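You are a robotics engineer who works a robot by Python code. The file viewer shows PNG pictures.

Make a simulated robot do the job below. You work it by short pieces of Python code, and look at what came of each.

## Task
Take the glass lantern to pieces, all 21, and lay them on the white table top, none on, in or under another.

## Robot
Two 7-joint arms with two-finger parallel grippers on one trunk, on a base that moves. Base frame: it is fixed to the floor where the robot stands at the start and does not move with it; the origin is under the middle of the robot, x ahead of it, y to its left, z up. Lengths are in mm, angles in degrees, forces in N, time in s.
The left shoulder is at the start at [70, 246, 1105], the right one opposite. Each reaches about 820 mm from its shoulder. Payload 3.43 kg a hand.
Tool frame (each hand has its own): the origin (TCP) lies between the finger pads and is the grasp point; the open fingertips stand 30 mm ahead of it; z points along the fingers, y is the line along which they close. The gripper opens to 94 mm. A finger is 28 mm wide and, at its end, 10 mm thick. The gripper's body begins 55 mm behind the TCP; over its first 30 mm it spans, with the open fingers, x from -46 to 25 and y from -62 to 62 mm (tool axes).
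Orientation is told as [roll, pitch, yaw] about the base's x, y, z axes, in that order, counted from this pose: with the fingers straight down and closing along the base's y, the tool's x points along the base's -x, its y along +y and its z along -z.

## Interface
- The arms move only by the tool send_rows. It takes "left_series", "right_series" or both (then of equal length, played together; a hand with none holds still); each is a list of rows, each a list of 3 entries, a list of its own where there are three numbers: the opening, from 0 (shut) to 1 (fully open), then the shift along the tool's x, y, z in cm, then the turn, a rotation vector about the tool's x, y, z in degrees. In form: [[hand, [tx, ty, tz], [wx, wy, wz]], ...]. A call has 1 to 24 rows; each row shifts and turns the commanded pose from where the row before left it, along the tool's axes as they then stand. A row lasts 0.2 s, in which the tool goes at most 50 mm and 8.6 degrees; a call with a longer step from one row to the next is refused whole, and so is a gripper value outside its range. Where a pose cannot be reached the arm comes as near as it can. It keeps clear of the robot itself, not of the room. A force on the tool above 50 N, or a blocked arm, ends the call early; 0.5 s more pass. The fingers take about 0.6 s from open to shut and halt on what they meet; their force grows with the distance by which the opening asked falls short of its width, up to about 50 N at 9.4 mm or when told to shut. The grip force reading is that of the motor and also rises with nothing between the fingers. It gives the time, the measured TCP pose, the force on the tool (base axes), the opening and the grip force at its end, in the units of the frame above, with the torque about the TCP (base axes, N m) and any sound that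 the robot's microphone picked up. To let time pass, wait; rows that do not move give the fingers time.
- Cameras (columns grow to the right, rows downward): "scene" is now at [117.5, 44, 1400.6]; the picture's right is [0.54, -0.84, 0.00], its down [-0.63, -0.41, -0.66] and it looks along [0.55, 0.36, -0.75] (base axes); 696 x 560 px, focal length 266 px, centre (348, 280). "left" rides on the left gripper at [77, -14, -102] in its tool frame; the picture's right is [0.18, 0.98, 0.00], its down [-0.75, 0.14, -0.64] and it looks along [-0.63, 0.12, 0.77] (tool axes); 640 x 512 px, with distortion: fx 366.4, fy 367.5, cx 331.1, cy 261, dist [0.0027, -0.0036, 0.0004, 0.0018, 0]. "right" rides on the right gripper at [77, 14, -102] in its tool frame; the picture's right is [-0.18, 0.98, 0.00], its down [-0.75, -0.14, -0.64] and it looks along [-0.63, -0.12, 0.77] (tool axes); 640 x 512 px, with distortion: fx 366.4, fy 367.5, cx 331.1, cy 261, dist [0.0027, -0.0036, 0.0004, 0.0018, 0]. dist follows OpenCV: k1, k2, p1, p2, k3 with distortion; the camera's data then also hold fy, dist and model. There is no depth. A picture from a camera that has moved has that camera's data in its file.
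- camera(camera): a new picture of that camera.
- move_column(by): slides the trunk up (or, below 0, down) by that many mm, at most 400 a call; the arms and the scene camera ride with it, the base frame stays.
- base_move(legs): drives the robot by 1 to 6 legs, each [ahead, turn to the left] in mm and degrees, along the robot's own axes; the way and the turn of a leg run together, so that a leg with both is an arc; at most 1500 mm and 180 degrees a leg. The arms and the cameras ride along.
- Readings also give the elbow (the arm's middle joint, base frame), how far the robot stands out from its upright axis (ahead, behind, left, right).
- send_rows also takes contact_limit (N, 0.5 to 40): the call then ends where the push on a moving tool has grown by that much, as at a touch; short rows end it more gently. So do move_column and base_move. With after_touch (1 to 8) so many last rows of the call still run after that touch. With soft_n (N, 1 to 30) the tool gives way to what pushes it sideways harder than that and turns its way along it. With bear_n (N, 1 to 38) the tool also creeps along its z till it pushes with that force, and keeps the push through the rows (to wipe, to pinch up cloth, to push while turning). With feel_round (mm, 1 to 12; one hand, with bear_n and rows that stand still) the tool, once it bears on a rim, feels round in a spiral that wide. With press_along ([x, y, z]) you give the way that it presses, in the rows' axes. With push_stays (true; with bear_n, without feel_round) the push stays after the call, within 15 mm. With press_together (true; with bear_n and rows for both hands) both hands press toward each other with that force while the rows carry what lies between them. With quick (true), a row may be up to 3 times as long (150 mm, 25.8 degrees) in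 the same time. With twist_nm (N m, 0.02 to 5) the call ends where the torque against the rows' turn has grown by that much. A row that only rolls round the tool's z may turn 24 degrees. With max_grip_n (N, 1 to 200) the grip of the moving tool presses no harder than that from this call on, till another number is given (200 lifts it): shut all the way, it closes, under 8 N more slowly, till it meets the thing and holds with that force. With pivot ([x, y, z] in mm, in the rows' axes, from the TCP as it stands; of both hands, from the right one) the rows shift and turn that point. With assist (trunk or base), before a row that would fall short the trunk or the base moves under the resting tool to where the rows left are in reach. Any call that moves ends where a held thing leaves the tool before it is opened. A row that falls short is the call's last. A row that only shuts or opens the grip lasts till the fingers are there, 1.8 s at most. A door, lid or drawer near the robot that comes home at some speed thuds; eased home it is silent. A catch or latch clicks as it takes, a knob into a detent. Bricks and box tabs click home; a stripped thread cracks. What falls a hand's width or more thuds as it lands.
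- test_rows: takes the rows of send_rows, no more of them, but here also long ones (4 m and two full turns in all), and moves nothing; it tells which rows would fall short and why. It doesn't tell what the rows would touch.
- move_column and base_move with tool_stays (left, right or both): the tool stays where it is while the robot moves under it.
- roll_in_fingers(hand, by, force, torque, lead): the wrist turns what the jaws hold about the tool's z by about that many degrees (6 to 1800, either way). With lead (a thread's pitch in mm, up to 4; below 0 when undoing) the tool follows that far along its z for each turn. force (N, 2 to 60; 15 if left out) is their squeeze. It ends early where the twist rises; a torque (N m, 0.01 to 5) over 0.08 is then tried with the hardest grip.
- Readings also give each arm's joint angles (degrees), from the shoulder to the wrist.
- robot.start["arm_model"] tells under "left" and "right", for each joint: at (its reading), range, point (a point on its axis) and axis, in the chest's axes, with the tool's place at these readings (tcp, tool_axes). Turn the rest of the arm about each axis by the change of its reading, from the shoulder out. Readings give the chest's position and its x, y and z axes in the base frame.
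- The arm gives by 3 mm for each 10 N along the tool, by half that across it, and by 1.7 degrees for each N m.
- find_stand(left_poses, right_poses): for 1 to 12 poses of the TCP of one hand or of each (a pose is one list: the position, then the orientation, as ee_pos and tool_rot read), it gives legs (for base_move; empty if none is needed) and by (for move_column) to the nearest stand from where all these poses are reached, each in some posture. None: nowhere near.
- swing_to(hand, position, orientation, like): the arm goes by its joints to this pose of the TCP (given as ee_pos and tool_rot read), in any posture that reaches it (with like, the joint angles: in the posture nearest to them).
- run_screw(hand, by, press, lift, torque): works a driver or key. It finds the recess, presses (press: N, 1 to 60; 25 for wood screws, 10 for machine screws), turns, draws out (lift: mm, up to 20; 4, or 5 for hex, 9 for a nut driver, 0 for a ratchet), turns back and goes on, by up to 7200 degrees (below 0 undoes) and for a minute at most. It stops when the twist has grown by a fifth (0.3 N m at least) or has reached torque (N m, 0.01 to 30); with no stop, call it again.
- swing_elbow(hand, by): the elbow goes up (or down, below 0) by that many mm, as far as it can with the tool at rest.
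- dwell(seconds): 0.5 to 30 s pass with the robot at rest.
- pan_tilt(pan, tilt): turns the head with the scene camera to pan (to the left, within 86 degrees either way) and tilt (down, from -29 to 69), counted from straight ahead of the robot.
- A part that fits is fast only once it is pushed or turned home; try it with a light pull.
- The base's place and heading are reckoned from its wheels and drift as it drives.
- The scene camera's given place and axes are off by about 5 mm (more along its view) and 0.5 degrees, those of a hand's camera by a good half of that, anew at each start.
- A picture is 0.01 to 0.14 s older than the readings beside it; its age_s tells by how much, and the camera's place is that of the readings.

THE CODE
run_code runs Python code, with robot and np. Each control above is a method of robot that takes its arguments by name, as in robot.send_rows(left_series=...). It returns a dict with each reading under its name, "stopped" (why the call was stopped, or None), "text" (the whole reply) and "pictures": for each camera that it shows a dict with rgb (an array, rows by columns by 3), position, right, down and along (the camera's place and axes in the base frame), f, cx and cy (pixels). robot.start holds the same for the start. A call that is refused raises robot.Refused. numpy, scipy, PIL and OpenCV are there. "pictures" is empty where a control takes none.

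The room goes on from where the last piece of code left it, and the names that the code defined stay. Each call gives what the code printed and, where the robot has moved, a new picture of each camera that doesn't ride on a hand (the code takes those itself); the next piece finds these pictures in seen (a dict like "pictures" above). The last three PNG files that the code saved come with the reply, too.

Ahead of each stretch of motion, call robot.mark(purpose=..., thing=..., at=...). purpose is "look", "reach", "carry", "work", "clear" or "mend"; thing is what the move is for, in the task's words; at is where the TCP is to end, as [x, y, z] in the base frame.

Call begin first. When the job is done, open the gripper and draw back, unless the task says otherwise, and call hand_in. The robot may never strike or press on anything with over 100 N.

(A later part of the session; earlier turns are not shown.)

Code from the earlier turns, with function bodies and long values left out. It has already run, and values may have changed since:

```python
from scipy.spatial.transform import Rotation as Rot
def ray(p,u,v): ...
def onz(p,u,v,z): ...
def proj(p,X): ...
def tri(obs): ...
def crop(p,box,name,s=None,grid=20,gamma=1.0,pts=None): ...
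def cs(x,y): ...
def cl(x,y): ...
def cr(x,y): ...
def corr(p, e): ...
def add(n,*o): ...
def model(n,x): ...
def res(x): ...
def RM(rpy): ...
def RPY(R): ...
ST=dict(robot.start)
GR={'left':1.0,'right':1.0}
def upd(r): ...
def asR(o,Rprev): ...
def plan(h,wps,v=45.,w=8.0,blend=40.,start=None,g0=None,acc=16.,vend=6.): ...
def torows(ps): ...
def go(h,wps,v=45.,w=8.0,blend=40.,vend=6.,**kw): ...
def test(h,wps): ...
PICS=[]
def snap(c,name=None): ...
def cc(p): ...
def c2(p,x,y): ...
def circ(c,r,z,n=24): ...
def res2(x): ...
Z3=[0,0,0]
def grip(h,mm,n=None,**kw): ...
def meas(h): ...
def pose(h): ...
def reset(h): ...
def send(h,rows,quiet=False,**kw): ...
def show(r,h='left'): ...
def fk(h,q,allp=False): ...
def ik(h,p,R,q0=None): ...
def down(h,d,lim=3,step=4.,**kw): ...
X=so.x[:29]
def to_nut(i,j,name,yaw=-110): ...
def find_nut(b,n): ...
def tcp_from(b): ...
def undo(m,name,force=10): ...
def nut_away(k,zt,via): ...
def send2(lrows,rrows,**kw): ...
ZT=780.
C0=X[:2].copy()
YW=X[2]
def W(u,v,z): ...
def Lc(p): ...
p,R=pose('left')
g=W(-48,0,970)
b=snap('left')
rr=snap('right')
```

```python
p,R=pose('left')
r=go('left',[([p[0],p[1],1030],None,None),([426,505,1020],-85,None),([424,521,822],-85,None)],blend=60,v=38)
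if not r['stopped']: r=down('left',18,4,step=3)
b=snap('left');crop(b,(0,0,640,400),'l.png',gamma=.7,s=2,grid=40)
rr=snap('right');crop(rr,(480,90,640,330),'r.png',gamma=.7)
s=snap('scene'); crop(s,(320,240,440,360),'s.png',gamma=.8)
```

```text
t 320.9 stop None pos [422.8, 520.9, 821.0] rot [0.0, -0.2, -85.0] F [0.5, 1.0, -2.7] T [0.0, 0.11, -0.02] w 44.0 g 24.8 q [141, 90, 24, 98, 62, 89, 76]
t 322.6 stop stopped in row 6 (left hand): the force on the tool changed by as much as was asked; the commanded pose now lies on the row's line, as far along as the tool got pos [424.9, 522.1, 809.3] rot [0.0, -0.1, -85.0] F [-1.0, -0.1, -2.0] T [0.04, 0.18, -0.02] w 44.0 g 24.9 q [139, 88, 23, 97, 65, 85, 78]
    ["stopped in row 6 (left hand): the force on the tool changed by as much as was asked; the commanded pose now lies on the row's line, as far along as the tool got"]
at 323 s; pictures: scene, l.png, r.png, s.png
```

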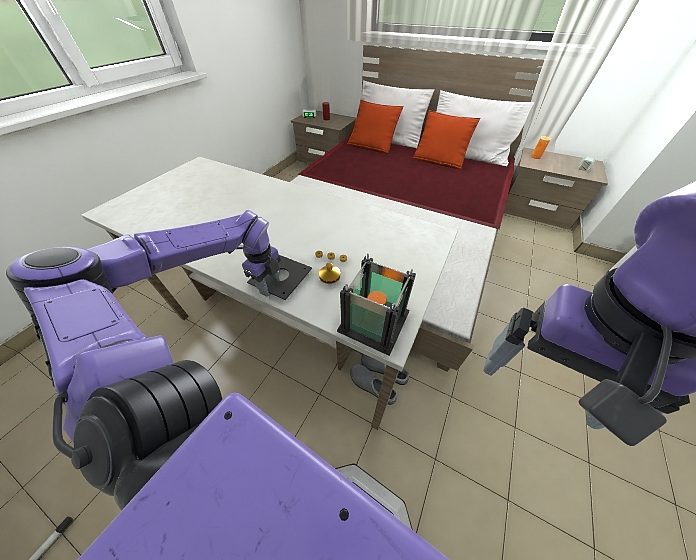

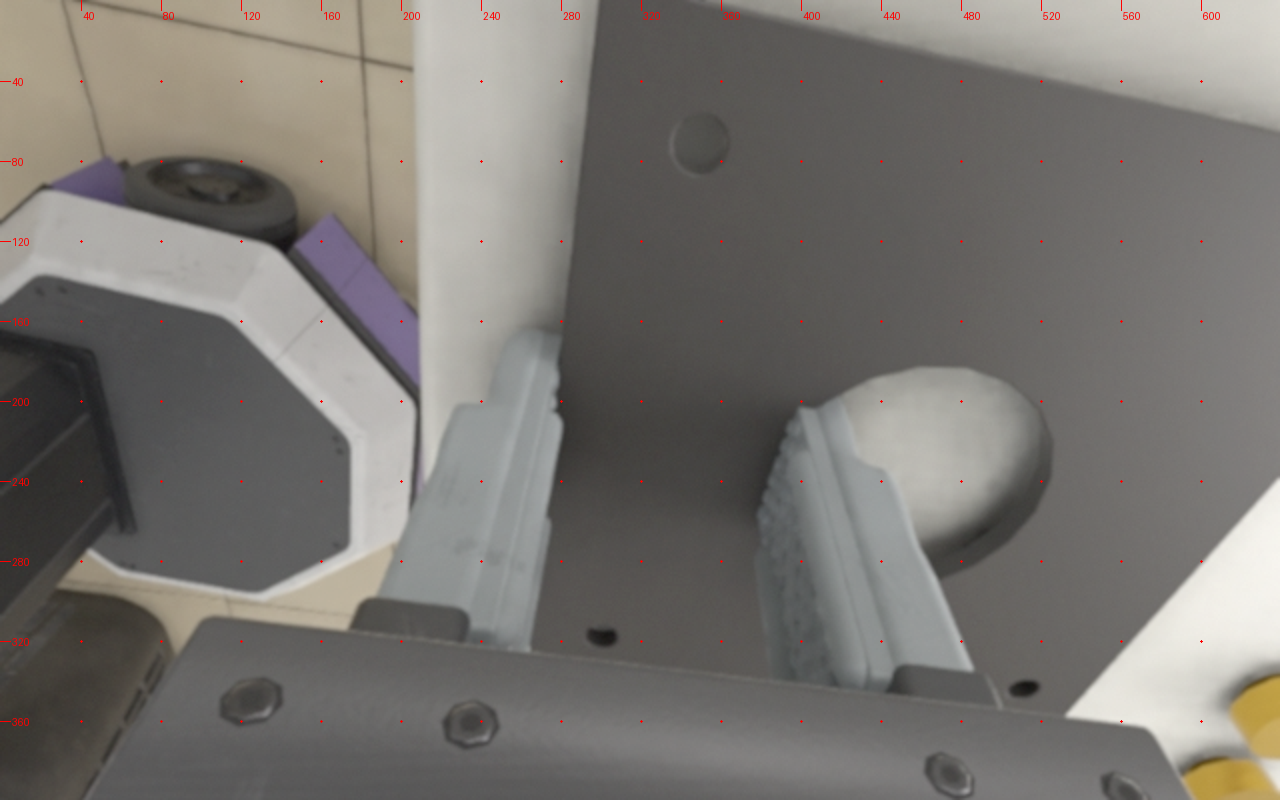

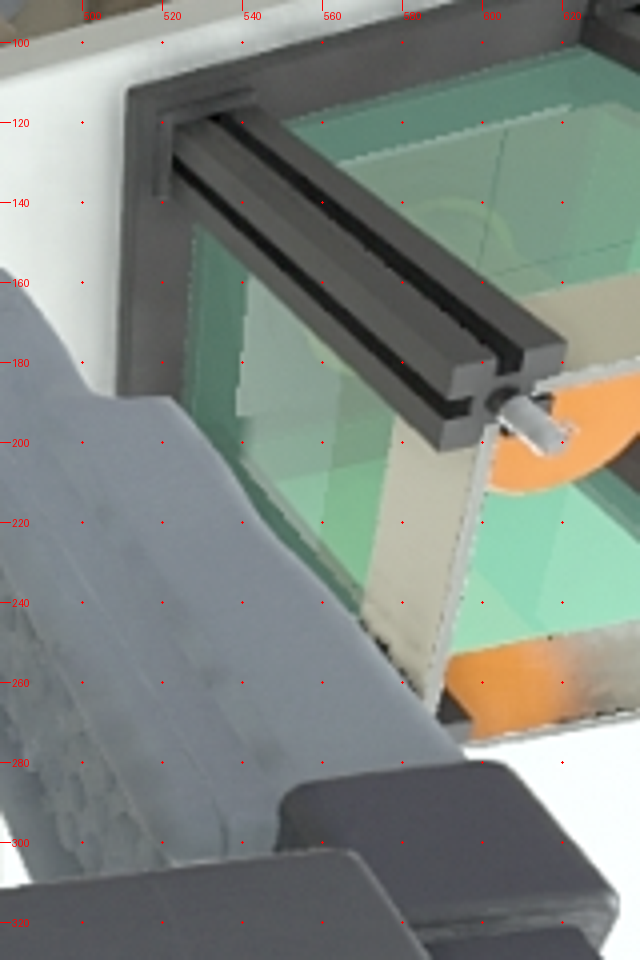

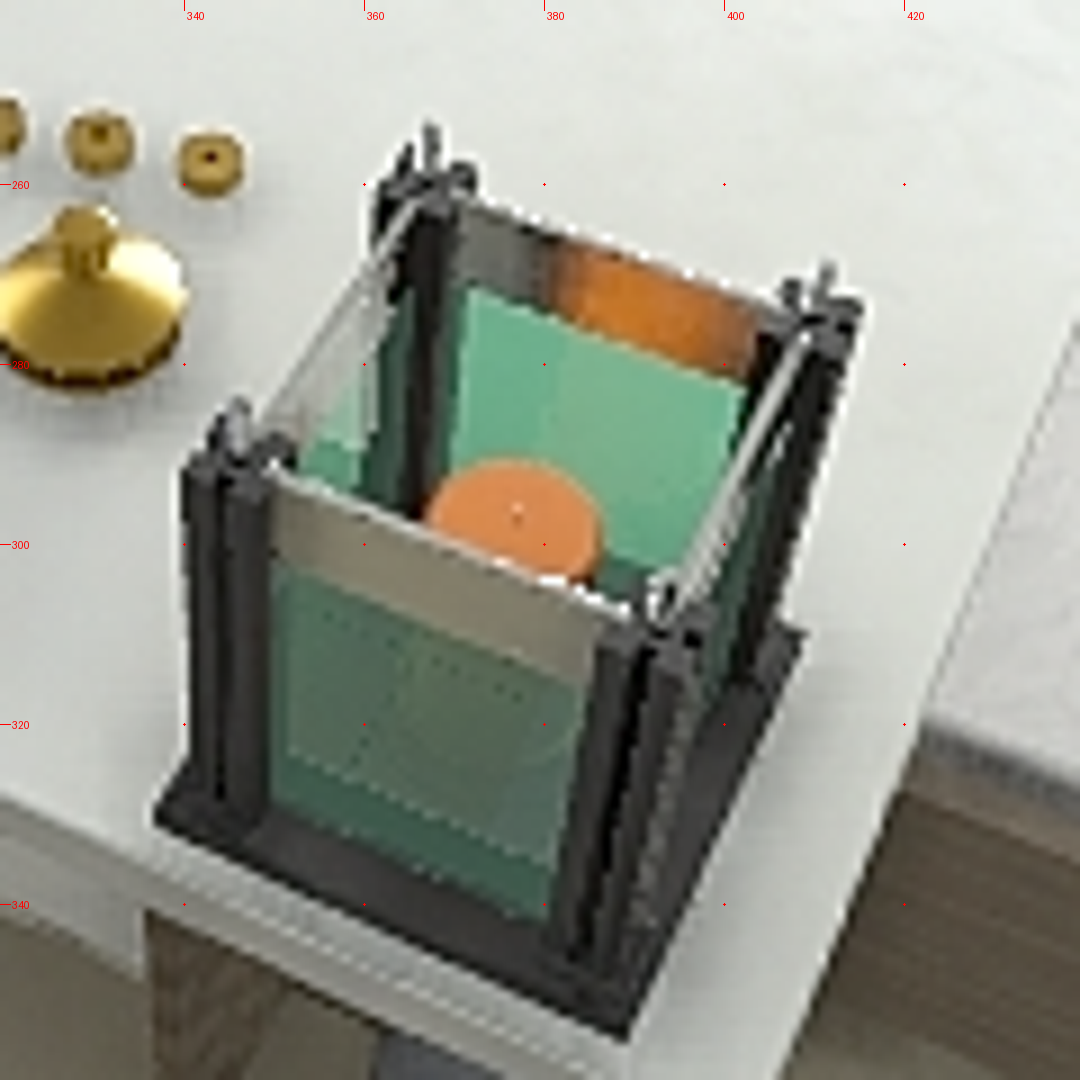

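```python
p,R=pose('left')
robot.mark(purpose='clear',thing='lantern roof',at=[p[0],p[1],900])
send('left',[[48/94,Z3,Z3],[58/94,Z3,Z3]])
g=W(-55,0,990)
robot.mark(purpose='reach',thing='near metal strip',at=W(-55,0,962).tolist())
r=go('left',[([p[0],p[1],880],None,58),([p[0],p[1]-40,1030],None,45),([g[0],g[1],1035],-85,24),([g[0],g[1],992],-85,24)],blend=55)
b=snap('left')
crop(cc(b),(0,0,640,512),'l.png',gamma=.7,s=2,grid=40,pts=[W(u,v,943) for u in(-55,55) for v in(-55,-20,0,20,55)])
crop(cc(b),(270,0,640,340),'l2.png',gamma=.7,grid=20)
```

```text
t 323.6 stop None pos [424.7, 520.6, 809.3] rot [0.0, -0.1, -85.0] F [0.2, 0.1, 0.4] T [-0.02, 0.04, 0.02] w 58.4 g 0.0 q [139, 87, 23, 96, 66, 85, 78]
    ['left_mean force: [-0.16, 0.4, -0.33]']
t 327.3 stop None pos [431.9, 191.6, 993.1] rot [-0.2, -0.1, -85.2] F [-0.5, 0.1, 0.5] T [-0.04, 0.02, 0.0] w 24.8 g 0.1 q [129, 52, 60, 118, 82, 99, 123]
at 327 s; pictures: scene, l.png, l2.png
```

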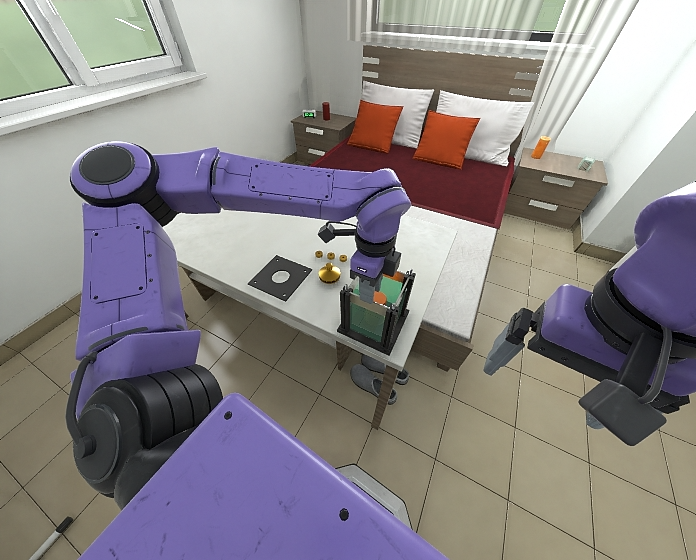

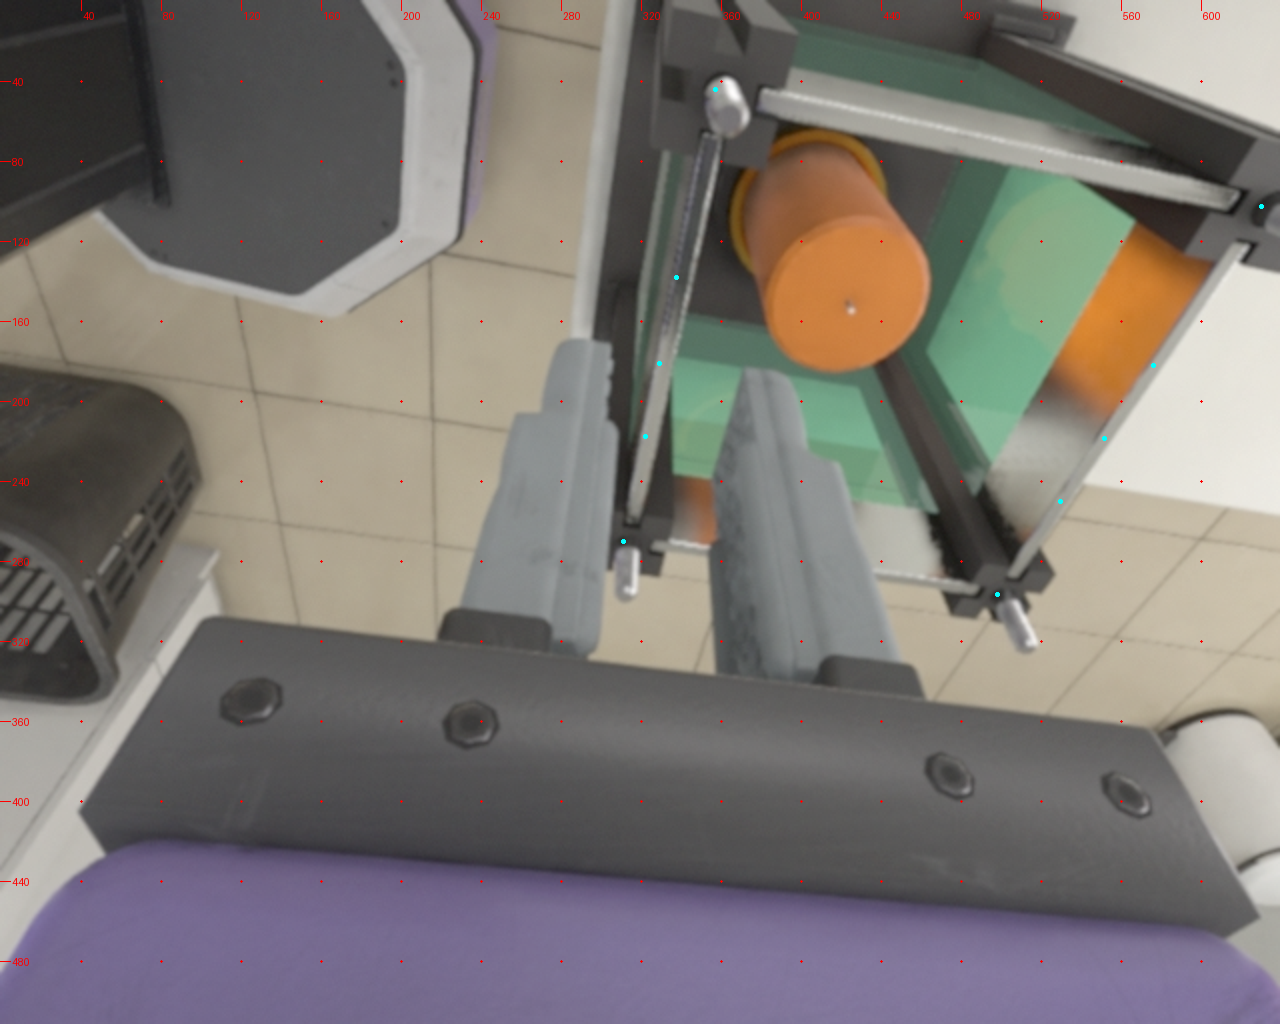

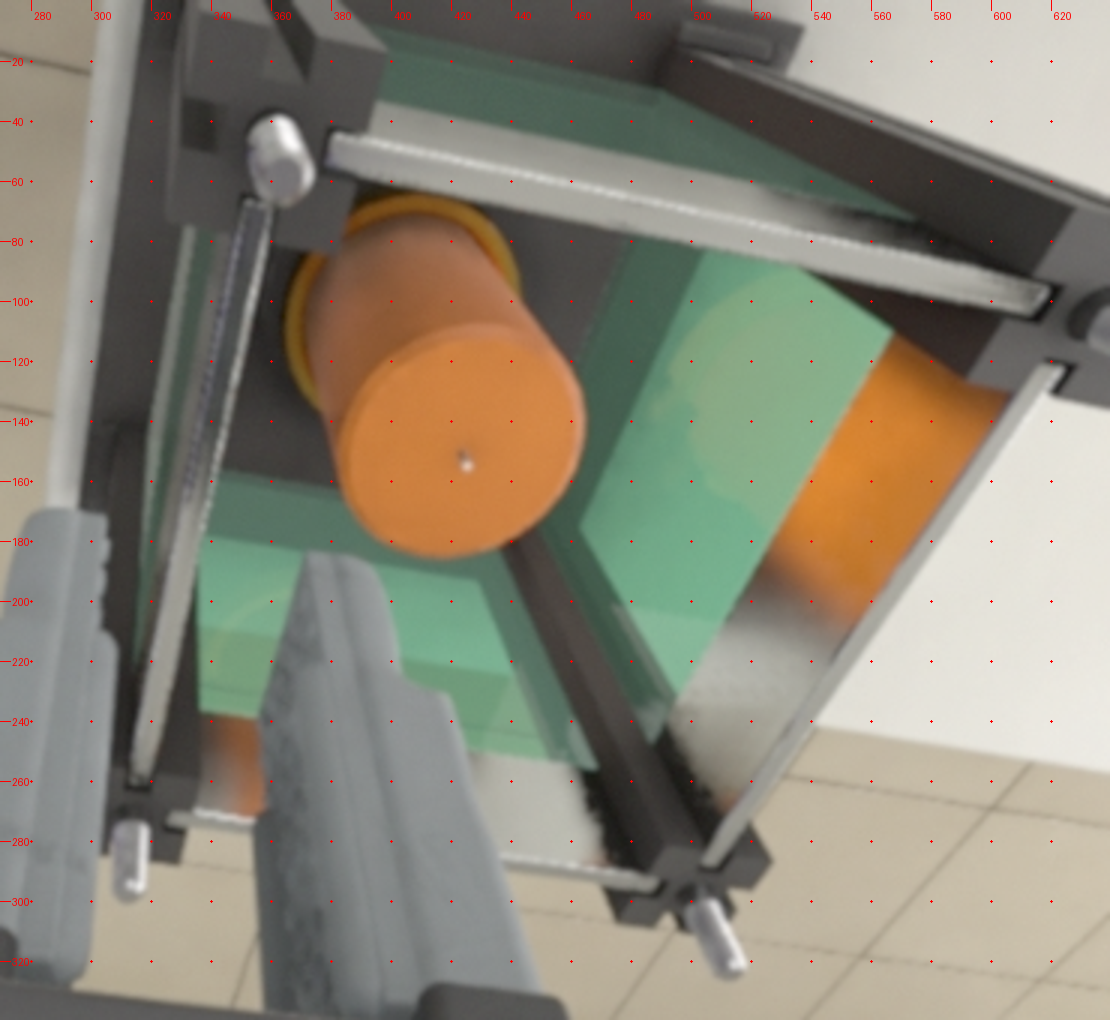

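```python
q=cc(b);bT=b
def onplane(p,u,v,ax,val):
    o,d=ray(p,u,v);n=W(*([1,0] if ax==0 else [0,1]),0)-W(0,0,0);p0=W(*([val,0] if ax==0 else [0,val]),0)
    return Lc(o+d*((p0-o)@n)/(d@n))
def c3(x,y): return (270+x/3-.5,y/3-.5)
print('far strip top',[onplane(q,*c3(*t),0,55) for t in [(1055,365),(708,868)]],'bottom',[onplane(q,*c3(*t),0,53.5) for t in [(893,331),(668,712)]])
print('left strip ends',[Lc(onz(q,*c3(*t),942)) for t in [(327,152),(1047,302)]])
print('near strip',[Lc(onz(q,*c3(*t),942)) for t in [(258,200),(140,783)]])
print('post NL',[Lc(onz(q,*c3(*t),943)) for t in [(168,222),(340,252),(386,50),(193,12)]])
print('pane bottom',[onplane(q,*c3(*t),1,56.5) for t in [(655,85)]])
print('candle top',Lc(tri([(q,*c3(463,445)),(cc(PICS[-2]),320+516/9-.5,240+520/9-.5)])[0]))
def LayR(psi,th,side):
    c,s=np.cos(np.radians(psi)),np.sin(np.radians(psi));t=np.radians(th)
    z=np.array([np.cos(t)*c,np.cos(t)*s,-np.sin(t)]);x=side*np.array([-s,c,0]);return np.stack([x,np.cross(z,x),z],1)
def AB(a,b,z,psi=65):
    c,s=np.cos(np.radians(psi)),np.sin(np.radians(psi));return np.array([70+a*c-b*s,246+a*s+b*c,z])
def sim(h,ps,q=None):
    q=np.array(ST[h+'_joint angles']) if q is None else q;out=[]
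    for p,R,g in ps[1:]:
        q2,e=ik(h,p,R,q);out.append((np.abs(q2-q).max(),e));q=q2
    o=np.array(out);return q.round(),o.max(0).round(1)
for (a_,b_,th,side,yaw) in [(620,-160,35,1,-85),(578,-280,35,1,-85),(565,-160,35,-1,-175),(510,-150,35,-1,-175),(730,-50,23,-1,-175),(710,-165,23,-1,-175),(665,-280,23,1,-85),(585,-395,23,1,-85)]:
    w=[([470,220,1060],yaw,None),(AB(a_-30,b_,1000),LayR(65,th+10,side),None),(AB(a_,b_,820),LayR(65,th,side),None)]
    print(a_,b_,sim('left',plan('left',w)),test('left',w))
```

```text
far strip top [array([ 55. ,  48.3, 944.5]), array([ 55. , -47.2, 944.1])] bottom [array([ 53.5,  41.7, 911.1]), array([ 53.5, -35.9, 910.1])]
left strip ends [array([-46.8,  54.4, 942. ]), array([ 50.5,  54.9, 942. ])]
near strip [array([-53.9,  47.8, 942. ]), array([-53.4, -48.3, 942. ])]
post NL [array([-64.5,  43.5, 943. ]), array([-42.4,  44.1, 943. ]), array([-43. ,  65.8, 943. ]), array([-65.5,  65.3, 943. ])]
pane bottom [array([ 56.3,  56.5, 764.3])]
candle top [1.70e+00 8.00e-01 8.84e+02]
620 -160 (array([ 36.,  84., 120.,  78.,  10.,  59., 169.]), array([63.1,  0.1])) every row is in reach
578 -280 (array([ 70.,  69.,  86.,  73.,   8.,  72., 169.]), array([20.8,  0. ])) every row is in reach
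565 -160 (array([166., 125.,  15.,  93., -16.,  77., -41.]), array([17.,  0.])) every row is in reach
510 -150 (array([157., 132.,  22., 106., -23.,  84., -43.]), array([22.9,  0. ])) every row is in reach
730 -50 (array([167., 107.,   0.,  58.,  -3.,  32.,  -8.]), array([29.6, 23.3])) every row is in reach
710 -165 (array([91., 60., 29., 46., 22., 35., 27.]), array([15.1,  0. ])) every row is in reach
665 -280 (array([ 54.,  54., 116.,  43., -10.,  55., 169.]), array([29.7,  0. ])) every row is in reach
585 -395 (array([ 63.,  40., 104.,  39., -12.,  69., 169.]), array([18.8,  0. ])) every row is in reach
at 327 s; pictures: scene
```

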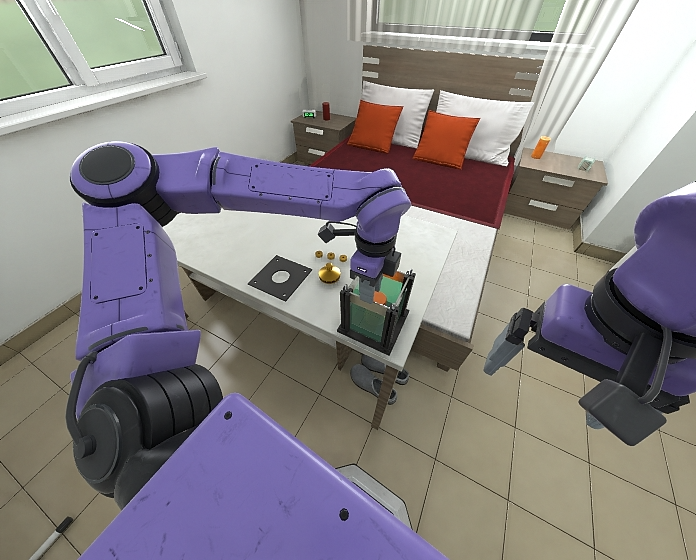

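```python
for (x,y,psi,th) in [(565,570,5,36),(565,570,5,40),(565,560,20,36),(565,560,35,36)]:
    w=[([432,192,1020],-85,None),([x-20,y-20,980],LayR(psi,th+10,1),None),([x,y,815],LayR(psi,th,1),None)]
    qq=sim('left',plan('left',w));print(x,y,psi,th,qq,fk('left',qq[0],True)[2][3].round(),test('left',w))
```

```text
565 570 5 36 (array([108.,  84.,  41.,  87.,  46.,   8., 138.]), array([15.3,  0. ])) [ 123.  533. 1099.] every row is in reach
565 570 5 40 (array([115.,  82.,  34.,  86.,  68.,  12., 116.]), array([14.4,  0. ])) [ 131.  531. 1107.] every row is in reach
565 560 20 36 (array([100.,  82.,  50.,  93.,  12.,  30., 169.]), array([16.2,  0. ])) [ 134.  530. 1097.] every row is in reach
565 560 35 36 (array([ 75.,  80.,  78.,  94.,   7.,  52., 169.]), array([24.9,  0. ])) [ 143.  527. 1079.] every row is in reach
at 327 s; pictures: scene
```

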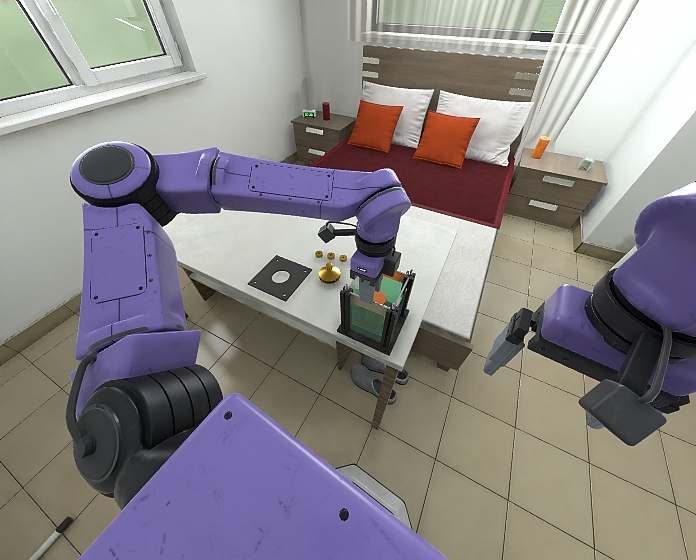

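```python
g=W(-54,0,964)
r=go('left',[(g,-85,14)],v=15)
r=grip('left',0,18)
robot.mark(purpose='carry',thing='near metal strip',at=AB(622,-160,812).tolist())
b1=snap('left')
r=down('left',-42,5,step=4.5)
b=snap('left');crop(b,(200,0,640,340),'l.png',gamma=.7)
rr=snap('right');crop(rr,(480,90,640,330),'r.png',gamma=.7)
s=snap('scene'); crop(s,(320,240,440,360),'s.png',gamma=.8)
```

```text
t 329.0 stop None pos [432.2, 192.2, 965.7] rot [-0.2, -0.1, -85.2] F [-0.8, 0.5, 0.7] T [-0.02, -0.02, 0.01] w 14.0 g 0.0 q [126, 53, 59, 119, 80, 95, 125]
t 329.7 stop None pos [432.2, 191.3, 965.6] rot [-0.2, -0.1, -85.2] F [0.3, -0.6, 0.1] T [0.01, 0.0, 0.03] w 3.3 g 14.3 q [126, 53, 59, 119, 80, 95, 125]
    ['left_mean force: [-0.09, 0.54, 0.18]']
t 332.2 stop None pos [430.7, 192.0, 1006.6] rot [-0.2, -0.1, -85.2] F [0.1, 0.4, -0.2] T [-0.02, 0.03, 0.01] w 3.3 g 14.0 q [131, 52, 61, 117, 82, 100, 121]
at 332 s; pictures: scene, l.png, r.png, s.png
```

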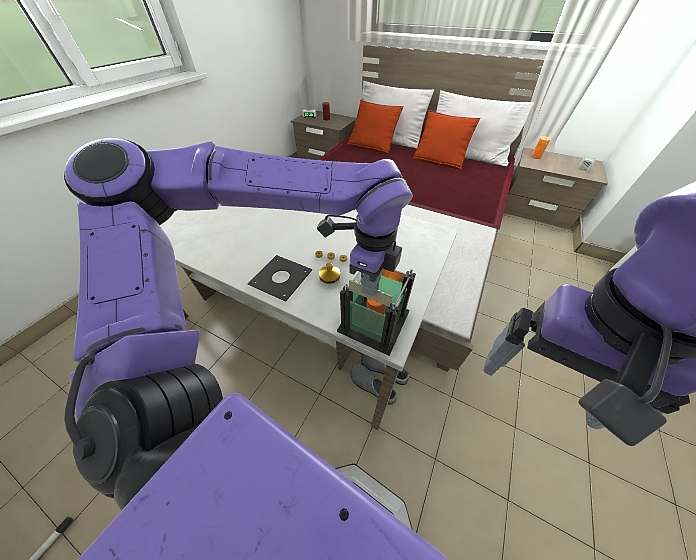

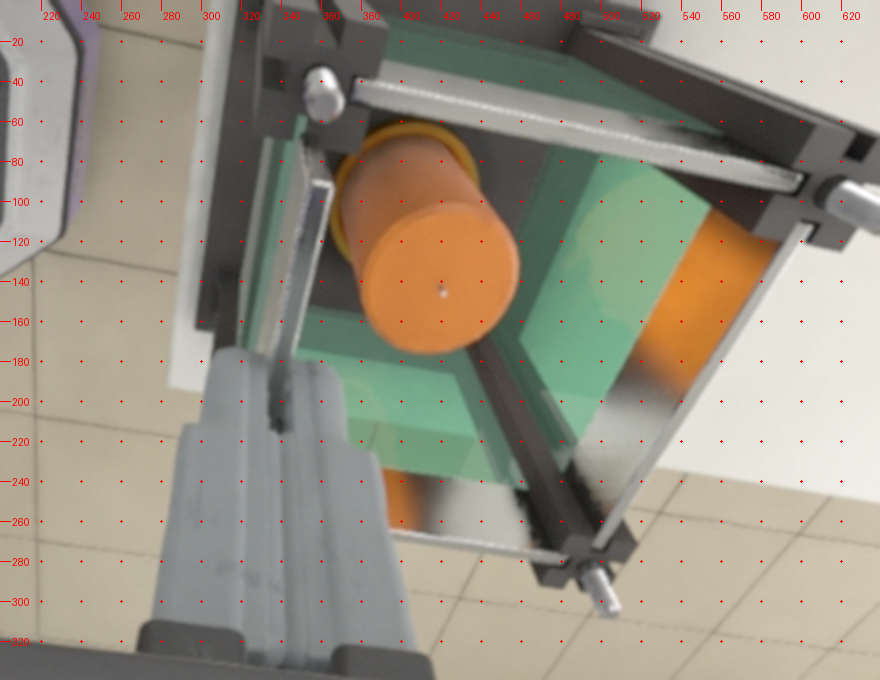

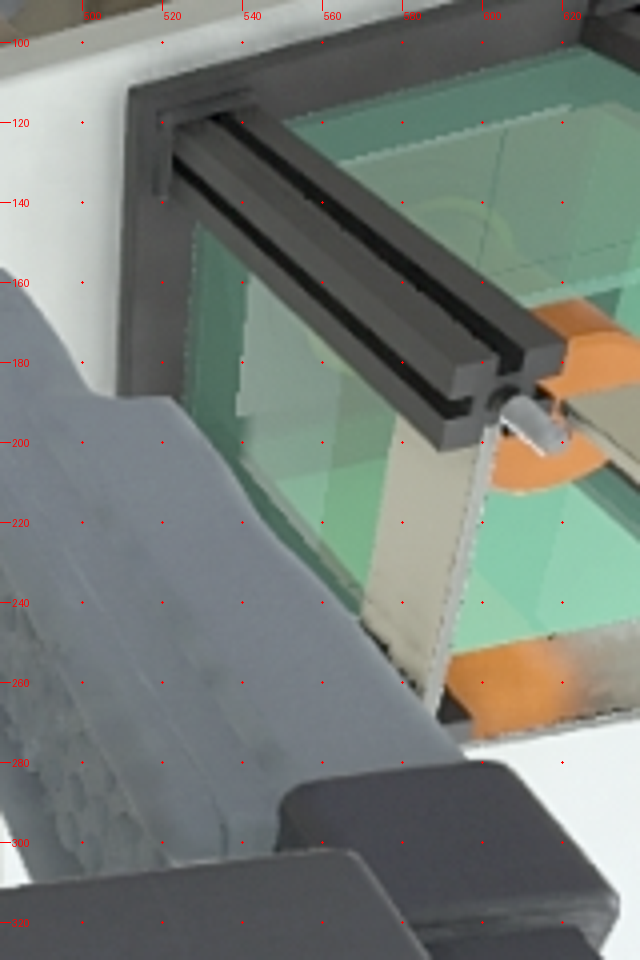

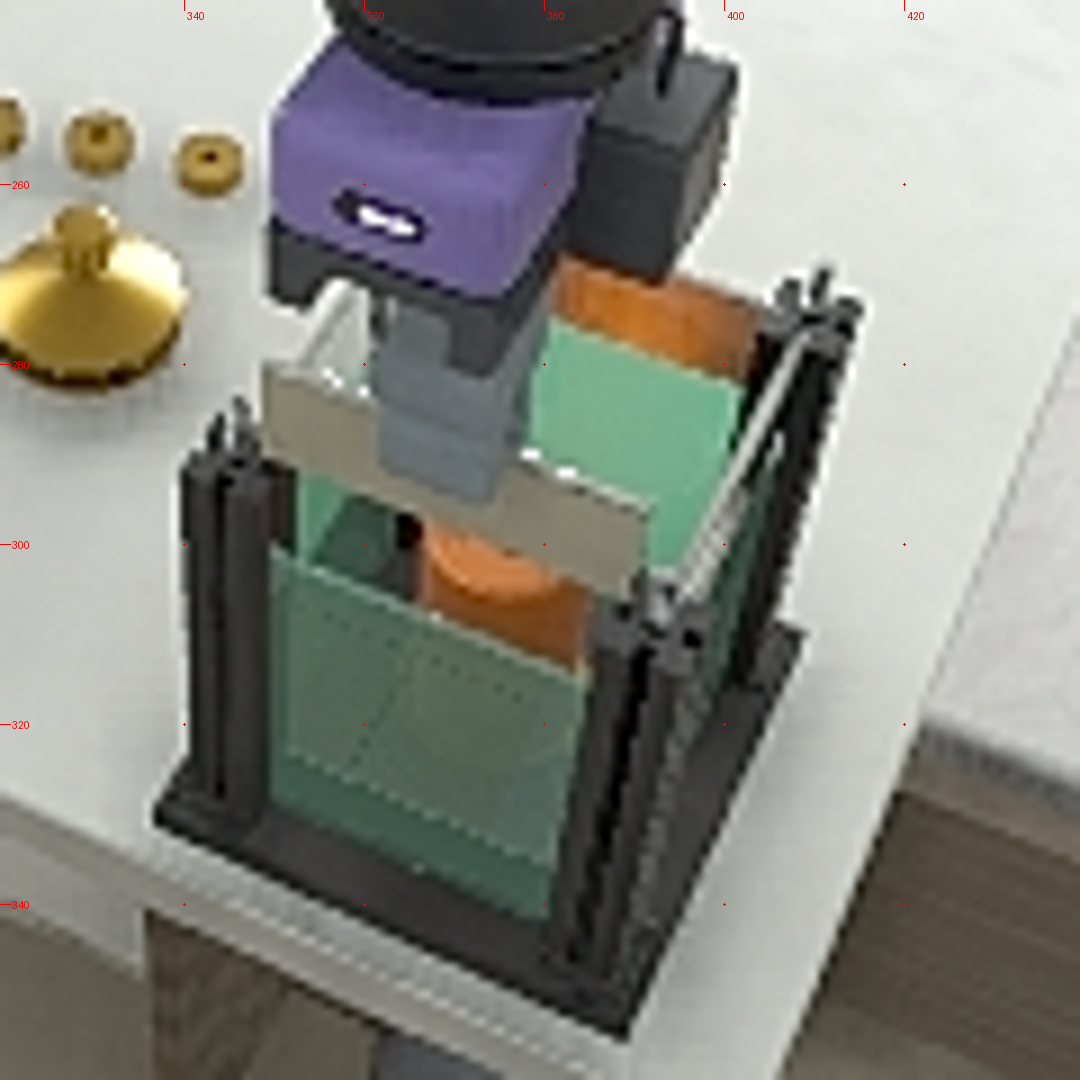

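```python
def c9(x,y): return (320+x/9-.5,240+y/9-.5)
print([onplane(cc(s),*c9(*t),0,-56) for t in [(265,364),(652,510),(268,440),(640,600),(272,553),(580,682)]],pose('left')[0])
def intool(b,u,v,ax,val):
    t,R=tcp_from(b);R=RM(R);o,d=ray(cc(b),u,v);o=R.T@(o-t);d=R.T@d;return (o+d*(val-o[ax])/d[ax]).round(1)
print(intool(b,361,90,0,48.5),intool(b,354,73,0,48.5))
def carry_plate(a_,b_,L,th,gap=8,zup=1065,psi=65,side=-1,**kw):
    # a_: place of the far edge
    R=LayR(psi,th,side);t=AB(a_,b_,ZT+1.5+gap)-L*R[:,2];p,R1=pose('left')
    w=[([p[0],p[1],zup],None,None),([p[0]*.6+t[0]*.4,400,zup],R1@Rot.from_rotvec(Rot.from_matrix(R1.T@R).as_rotvec()*.35).as_matrix(),None),(t+[0,0,120],R,None),(t,R,None)]
    if zup-p[2]<5: w=w[1:]
    tt=test('left',[(x,R1 if o is None else o,None) for x,o,_ in w]);print(tt,sim('left',plan('left',w)))
    assert tt=='every row is in reach'
    return go('left',w,blend=55,**kw)
r=carry_plate(675,-160,56,35,gap=12)
print(r['left_elbow'])
s=snap('scene'); crop(s,(160,170,340,320),'s.png',gamma=.8)
b=snap('left');crop(b,(0,0,640,400),'l.png',gamma=.8,s=2,grid=40)
```

```text
[array([-56. ,  47.2, 982.5]), array([-56. , -48.8, 984. ]), array([-56. ,  46.3, 955.1]), array([-56. , -50.2, 951.1]), array([-56. ,  45.1, 910.4]), array([-56. , -39.6, 910.1])] [ 432.38931933  191.8493714  1006.648     ]
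[48.5  0.5 20.8] [48.5 -0.8 41. ]
every row is in reach (array([127.,  71.,   8.,  76.,  25.,  47.,  11.]), array([14.2,  0. ]))
t 337.3 stop None pos [480.3, 748.2, 825.7] rot [-55.0, 0.0, 155.2] F [-0.1, 0.4, -0.3] T [-0.02, -0.03, 0.0] w 3.3 g 14.4 q [128, 70, 6, 76, 26, 46, 13]
[169.2, 519.8, 1146.1]
at 337 s; pictures: scene, s.png, l.png
```

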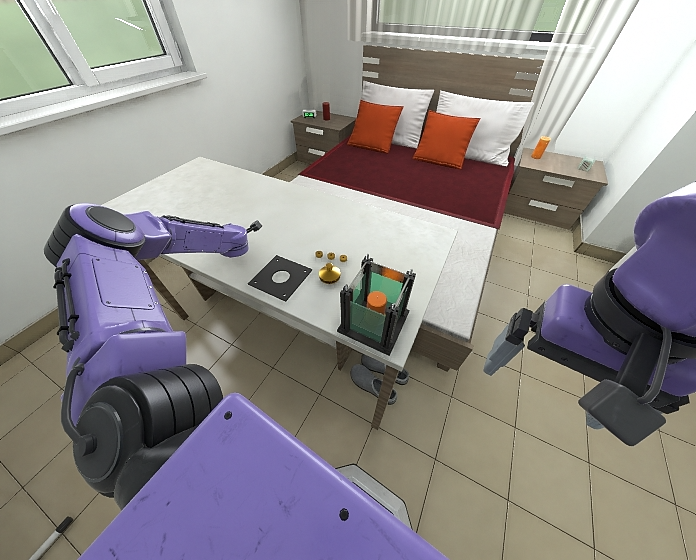

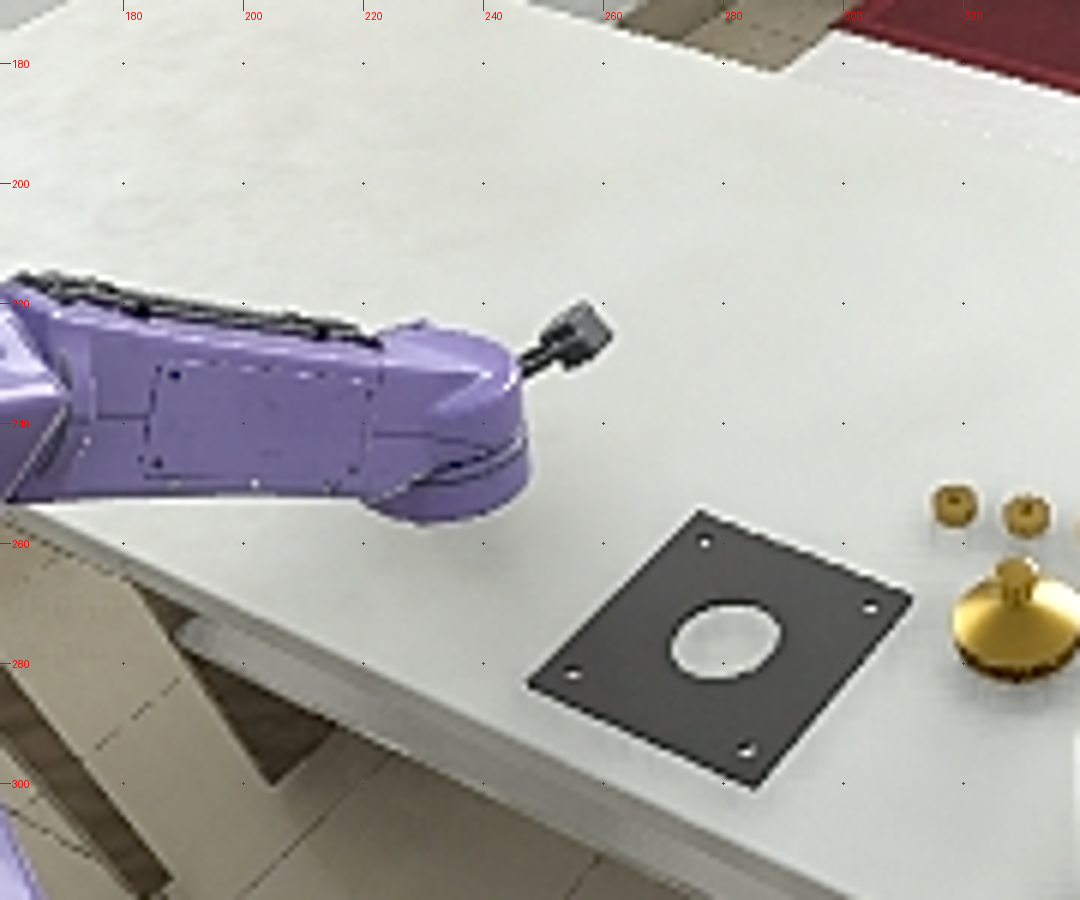

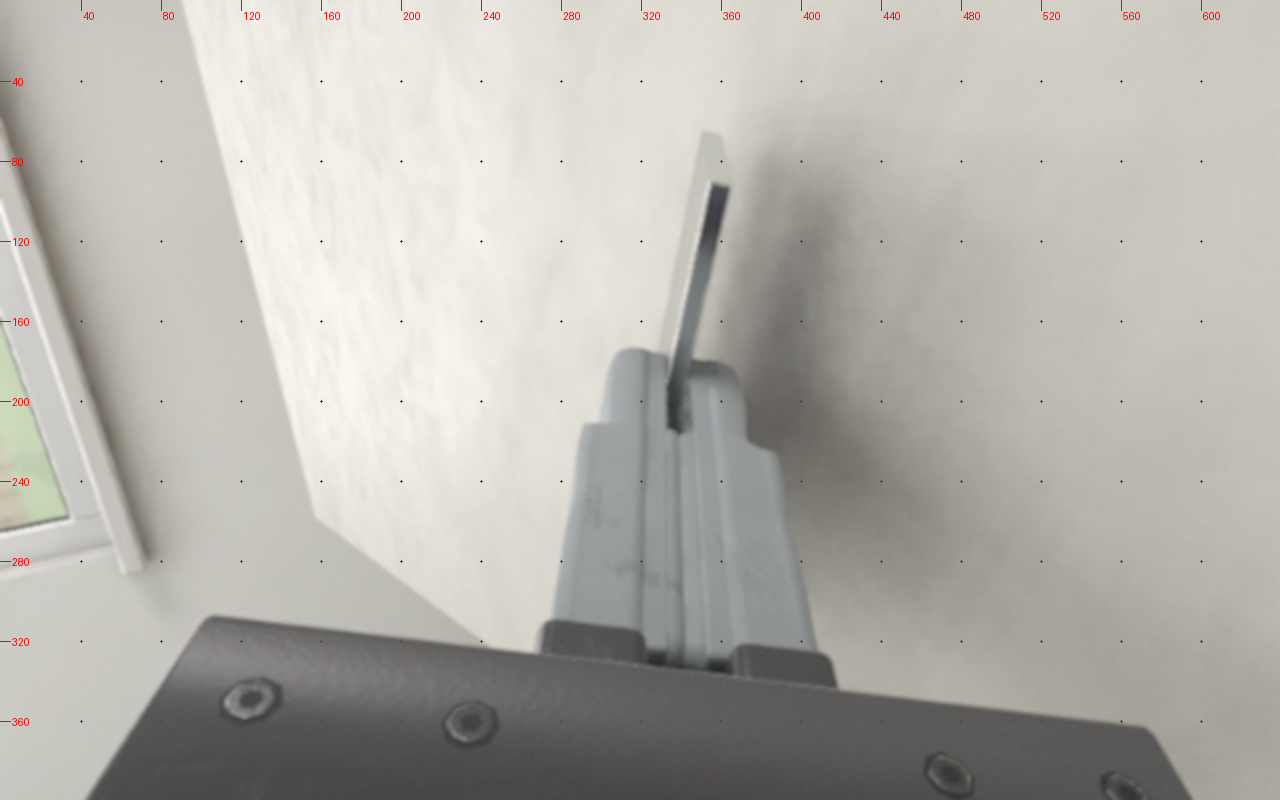

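```python
r=down('left',18,2,step=2.5)
print(intool(b,355,66,0,48.5))
def release_poses(steps,psi=65,side=-1):
    # steps: (back, height of the lower fingertip's outer corner or None = as the opening gives, slope, opening)
    p,R=pose('left');d=np.array([np.cos(np.radians(psi)),np.sin(np.radians(psi)),0])
    th0=np.degrees(np.arcsin(-R[2,2]));nn=lambda th:np.sin(np.radians(th))*d+[0,0,np.cos(np.radians(th))]
    out=[(p,R,GR['left'])];F0=None
    for back,hgt,th,w in steps:
        if hgt is None:
            out.append((p,R,w/94));F0=p+30*R[:,2]-(w/2+10)*nn(th0);print('tip height',round(F0[2]-ZT,1),end='; ')
        else:
            F=F0-back*d;F[2]=F0[2]+hgt;R2=LayR(psi,th,side);out.append((F-30*R2[:,2]+(w/2+10)*nn(th),R2,w/94))
    return out
STRIP=[(0,None,0,12),(2,0,39,15),(6,0,45,18),(12,0,52,21),(20,2,59,24),(28,8,66,24)]
b1=snap('left');crop(b1,(200,20,500,300),'l1.png',gamma=.8)
assert r['stopped'] and 807<r['left_ee_pos'][2]<816
robot.mark(purpose='clear',thing='near metal strip',at=AB(610,-160,830).tolist())
r=send('left',torows(release_poses(STRIP)))
b=snap('left');crop(b,(0,0,640,400),'l.png',gamma=.8,s=2,grid=40)
```

```text
t 339.5 stop stopped in row 8 (left hand): the force on the tool changed by as much as was asked; the commanded pose now lies on the row's line, as far along as the tool got pos [479.9, 748.7, 812.8] rot [-55.1, -0.1, 155.1] F [-0.4, -0.3, -0.4] T [0.0, -0.01, 0.02] w 3.3 g 14.8 q [122, 69, 8, 75, 25, 45, 16]
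    ["stopped in row 8 (left hand): the force on the tool changed by as much as was asked; the commanded pose now lies on the row's line, as far along as the tool got"]
[48.5  0.2 52.1]
tip height 2.5; t 341.3 stop None pos [478.8, 744.5, 826.5] rot [-24.0, 0.3, 154.8] F [-0.1, 0.3, 0.6] T [0.0, 0.0, 0.02] w 23.5 g 0.1 q [119, 68, 19, 56, 94, 52, -55]
at 341 s; pictures: scene, l1.png, l.png
```

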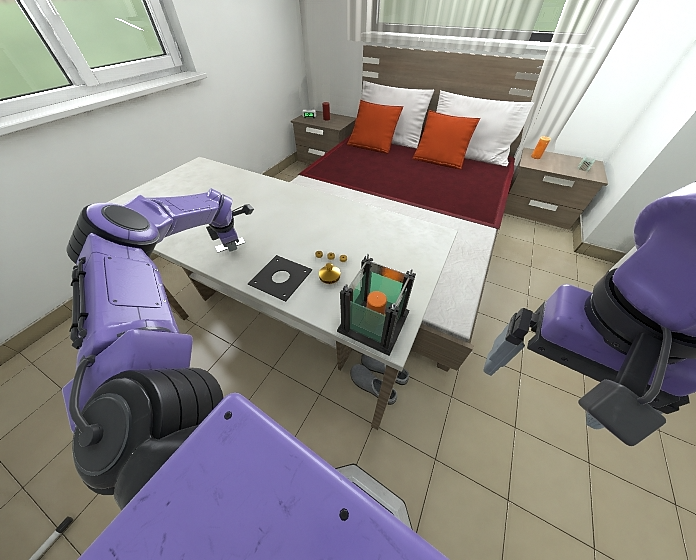

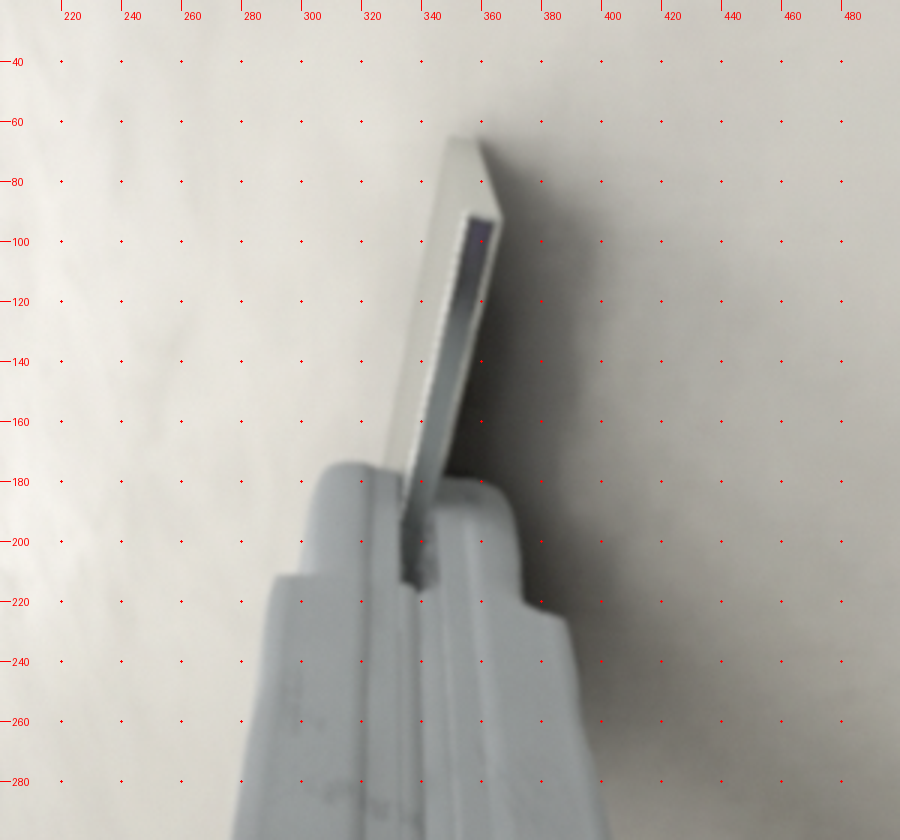

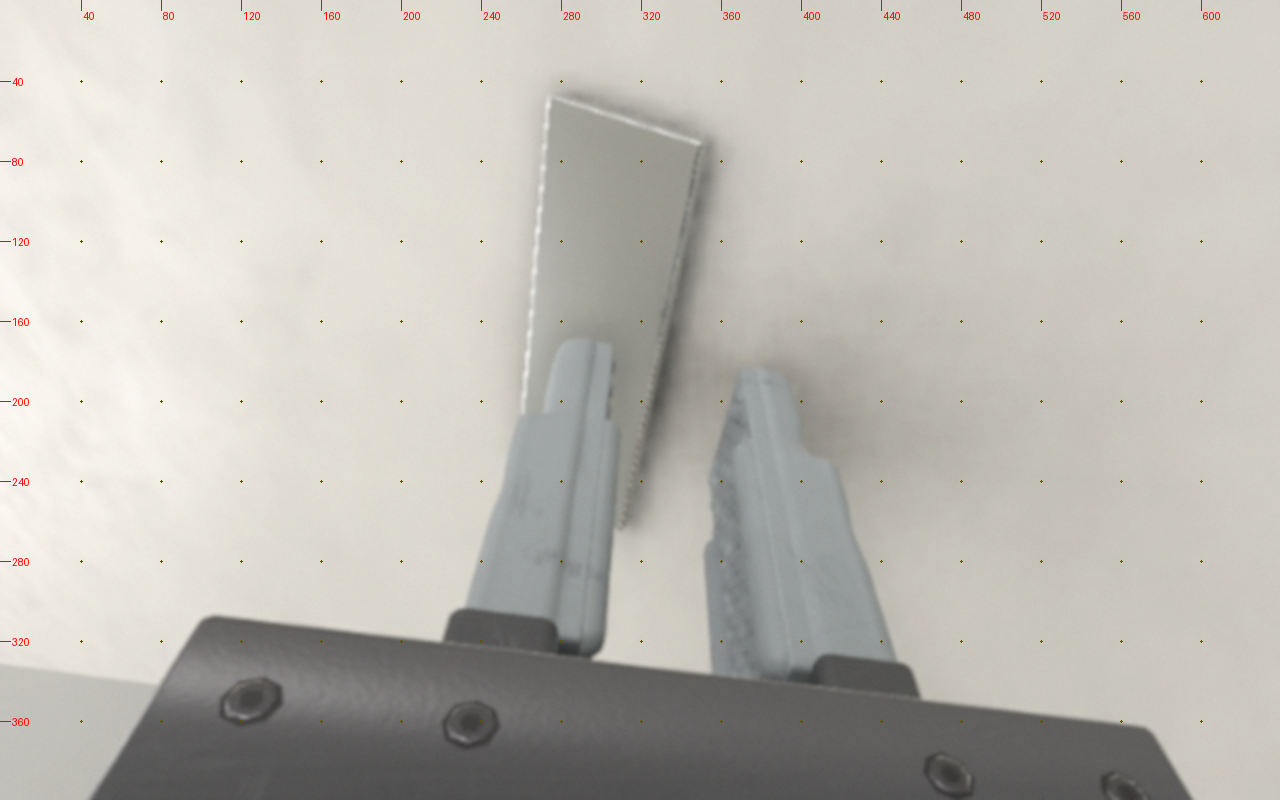

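```python
def reach(g,yaw,name,op=22,zhi=1040,zend=None):
    p,R=pose('left');R2=asR(yaw,None)
    robot.mark(purpose='reach',thing=name,at=[float(g[0]),float(g[1]),float(zend or g[2])])
    Rm=R@Rot.from_rotvec(Rot.from_matrix(R.T@R2).as_rotvec()*.45).as_matrix()
    ym=max(min(p[1],420),(p[1]+g[1])/2) if p[1]>g[1] else p[1]
    w=[([p[0]*.7+g[0]*.3,ym,zhi],Rm,None),([g[0],g[1],zhi],R2,op),(g,R2,op)]
    tt=test('left',w);assert tt=='every row is in reach',tt
    r=go('left',w,blend=55);return snap('left')
b=reach(W(1,55,988),-175,'left metal strip',zend=965)
GRID=[W(u,v,943) for u in(-55,55) for v in(-48,-20,0,20,48)]+[W(v,u,943) for u in(-55,55) for v in(-48,-20,0,20,48)]
crop(cc(b),(0,0,640,512),'l.png',gamma=.7,s=2,grid=40,pts=GRID)
```

```text
t 345.0 stop None pos [483.0, 251.6, 988.3] rot [0.0, -0.3, -175.1] F [-1.1, 0.1, 0.8] T [0.01, 0.0, 0.01] w 23.5 g 0.1 q [146, 42, 32, 107, 102, 82, 19]
at 345 s; pictures: scene, l.png
```

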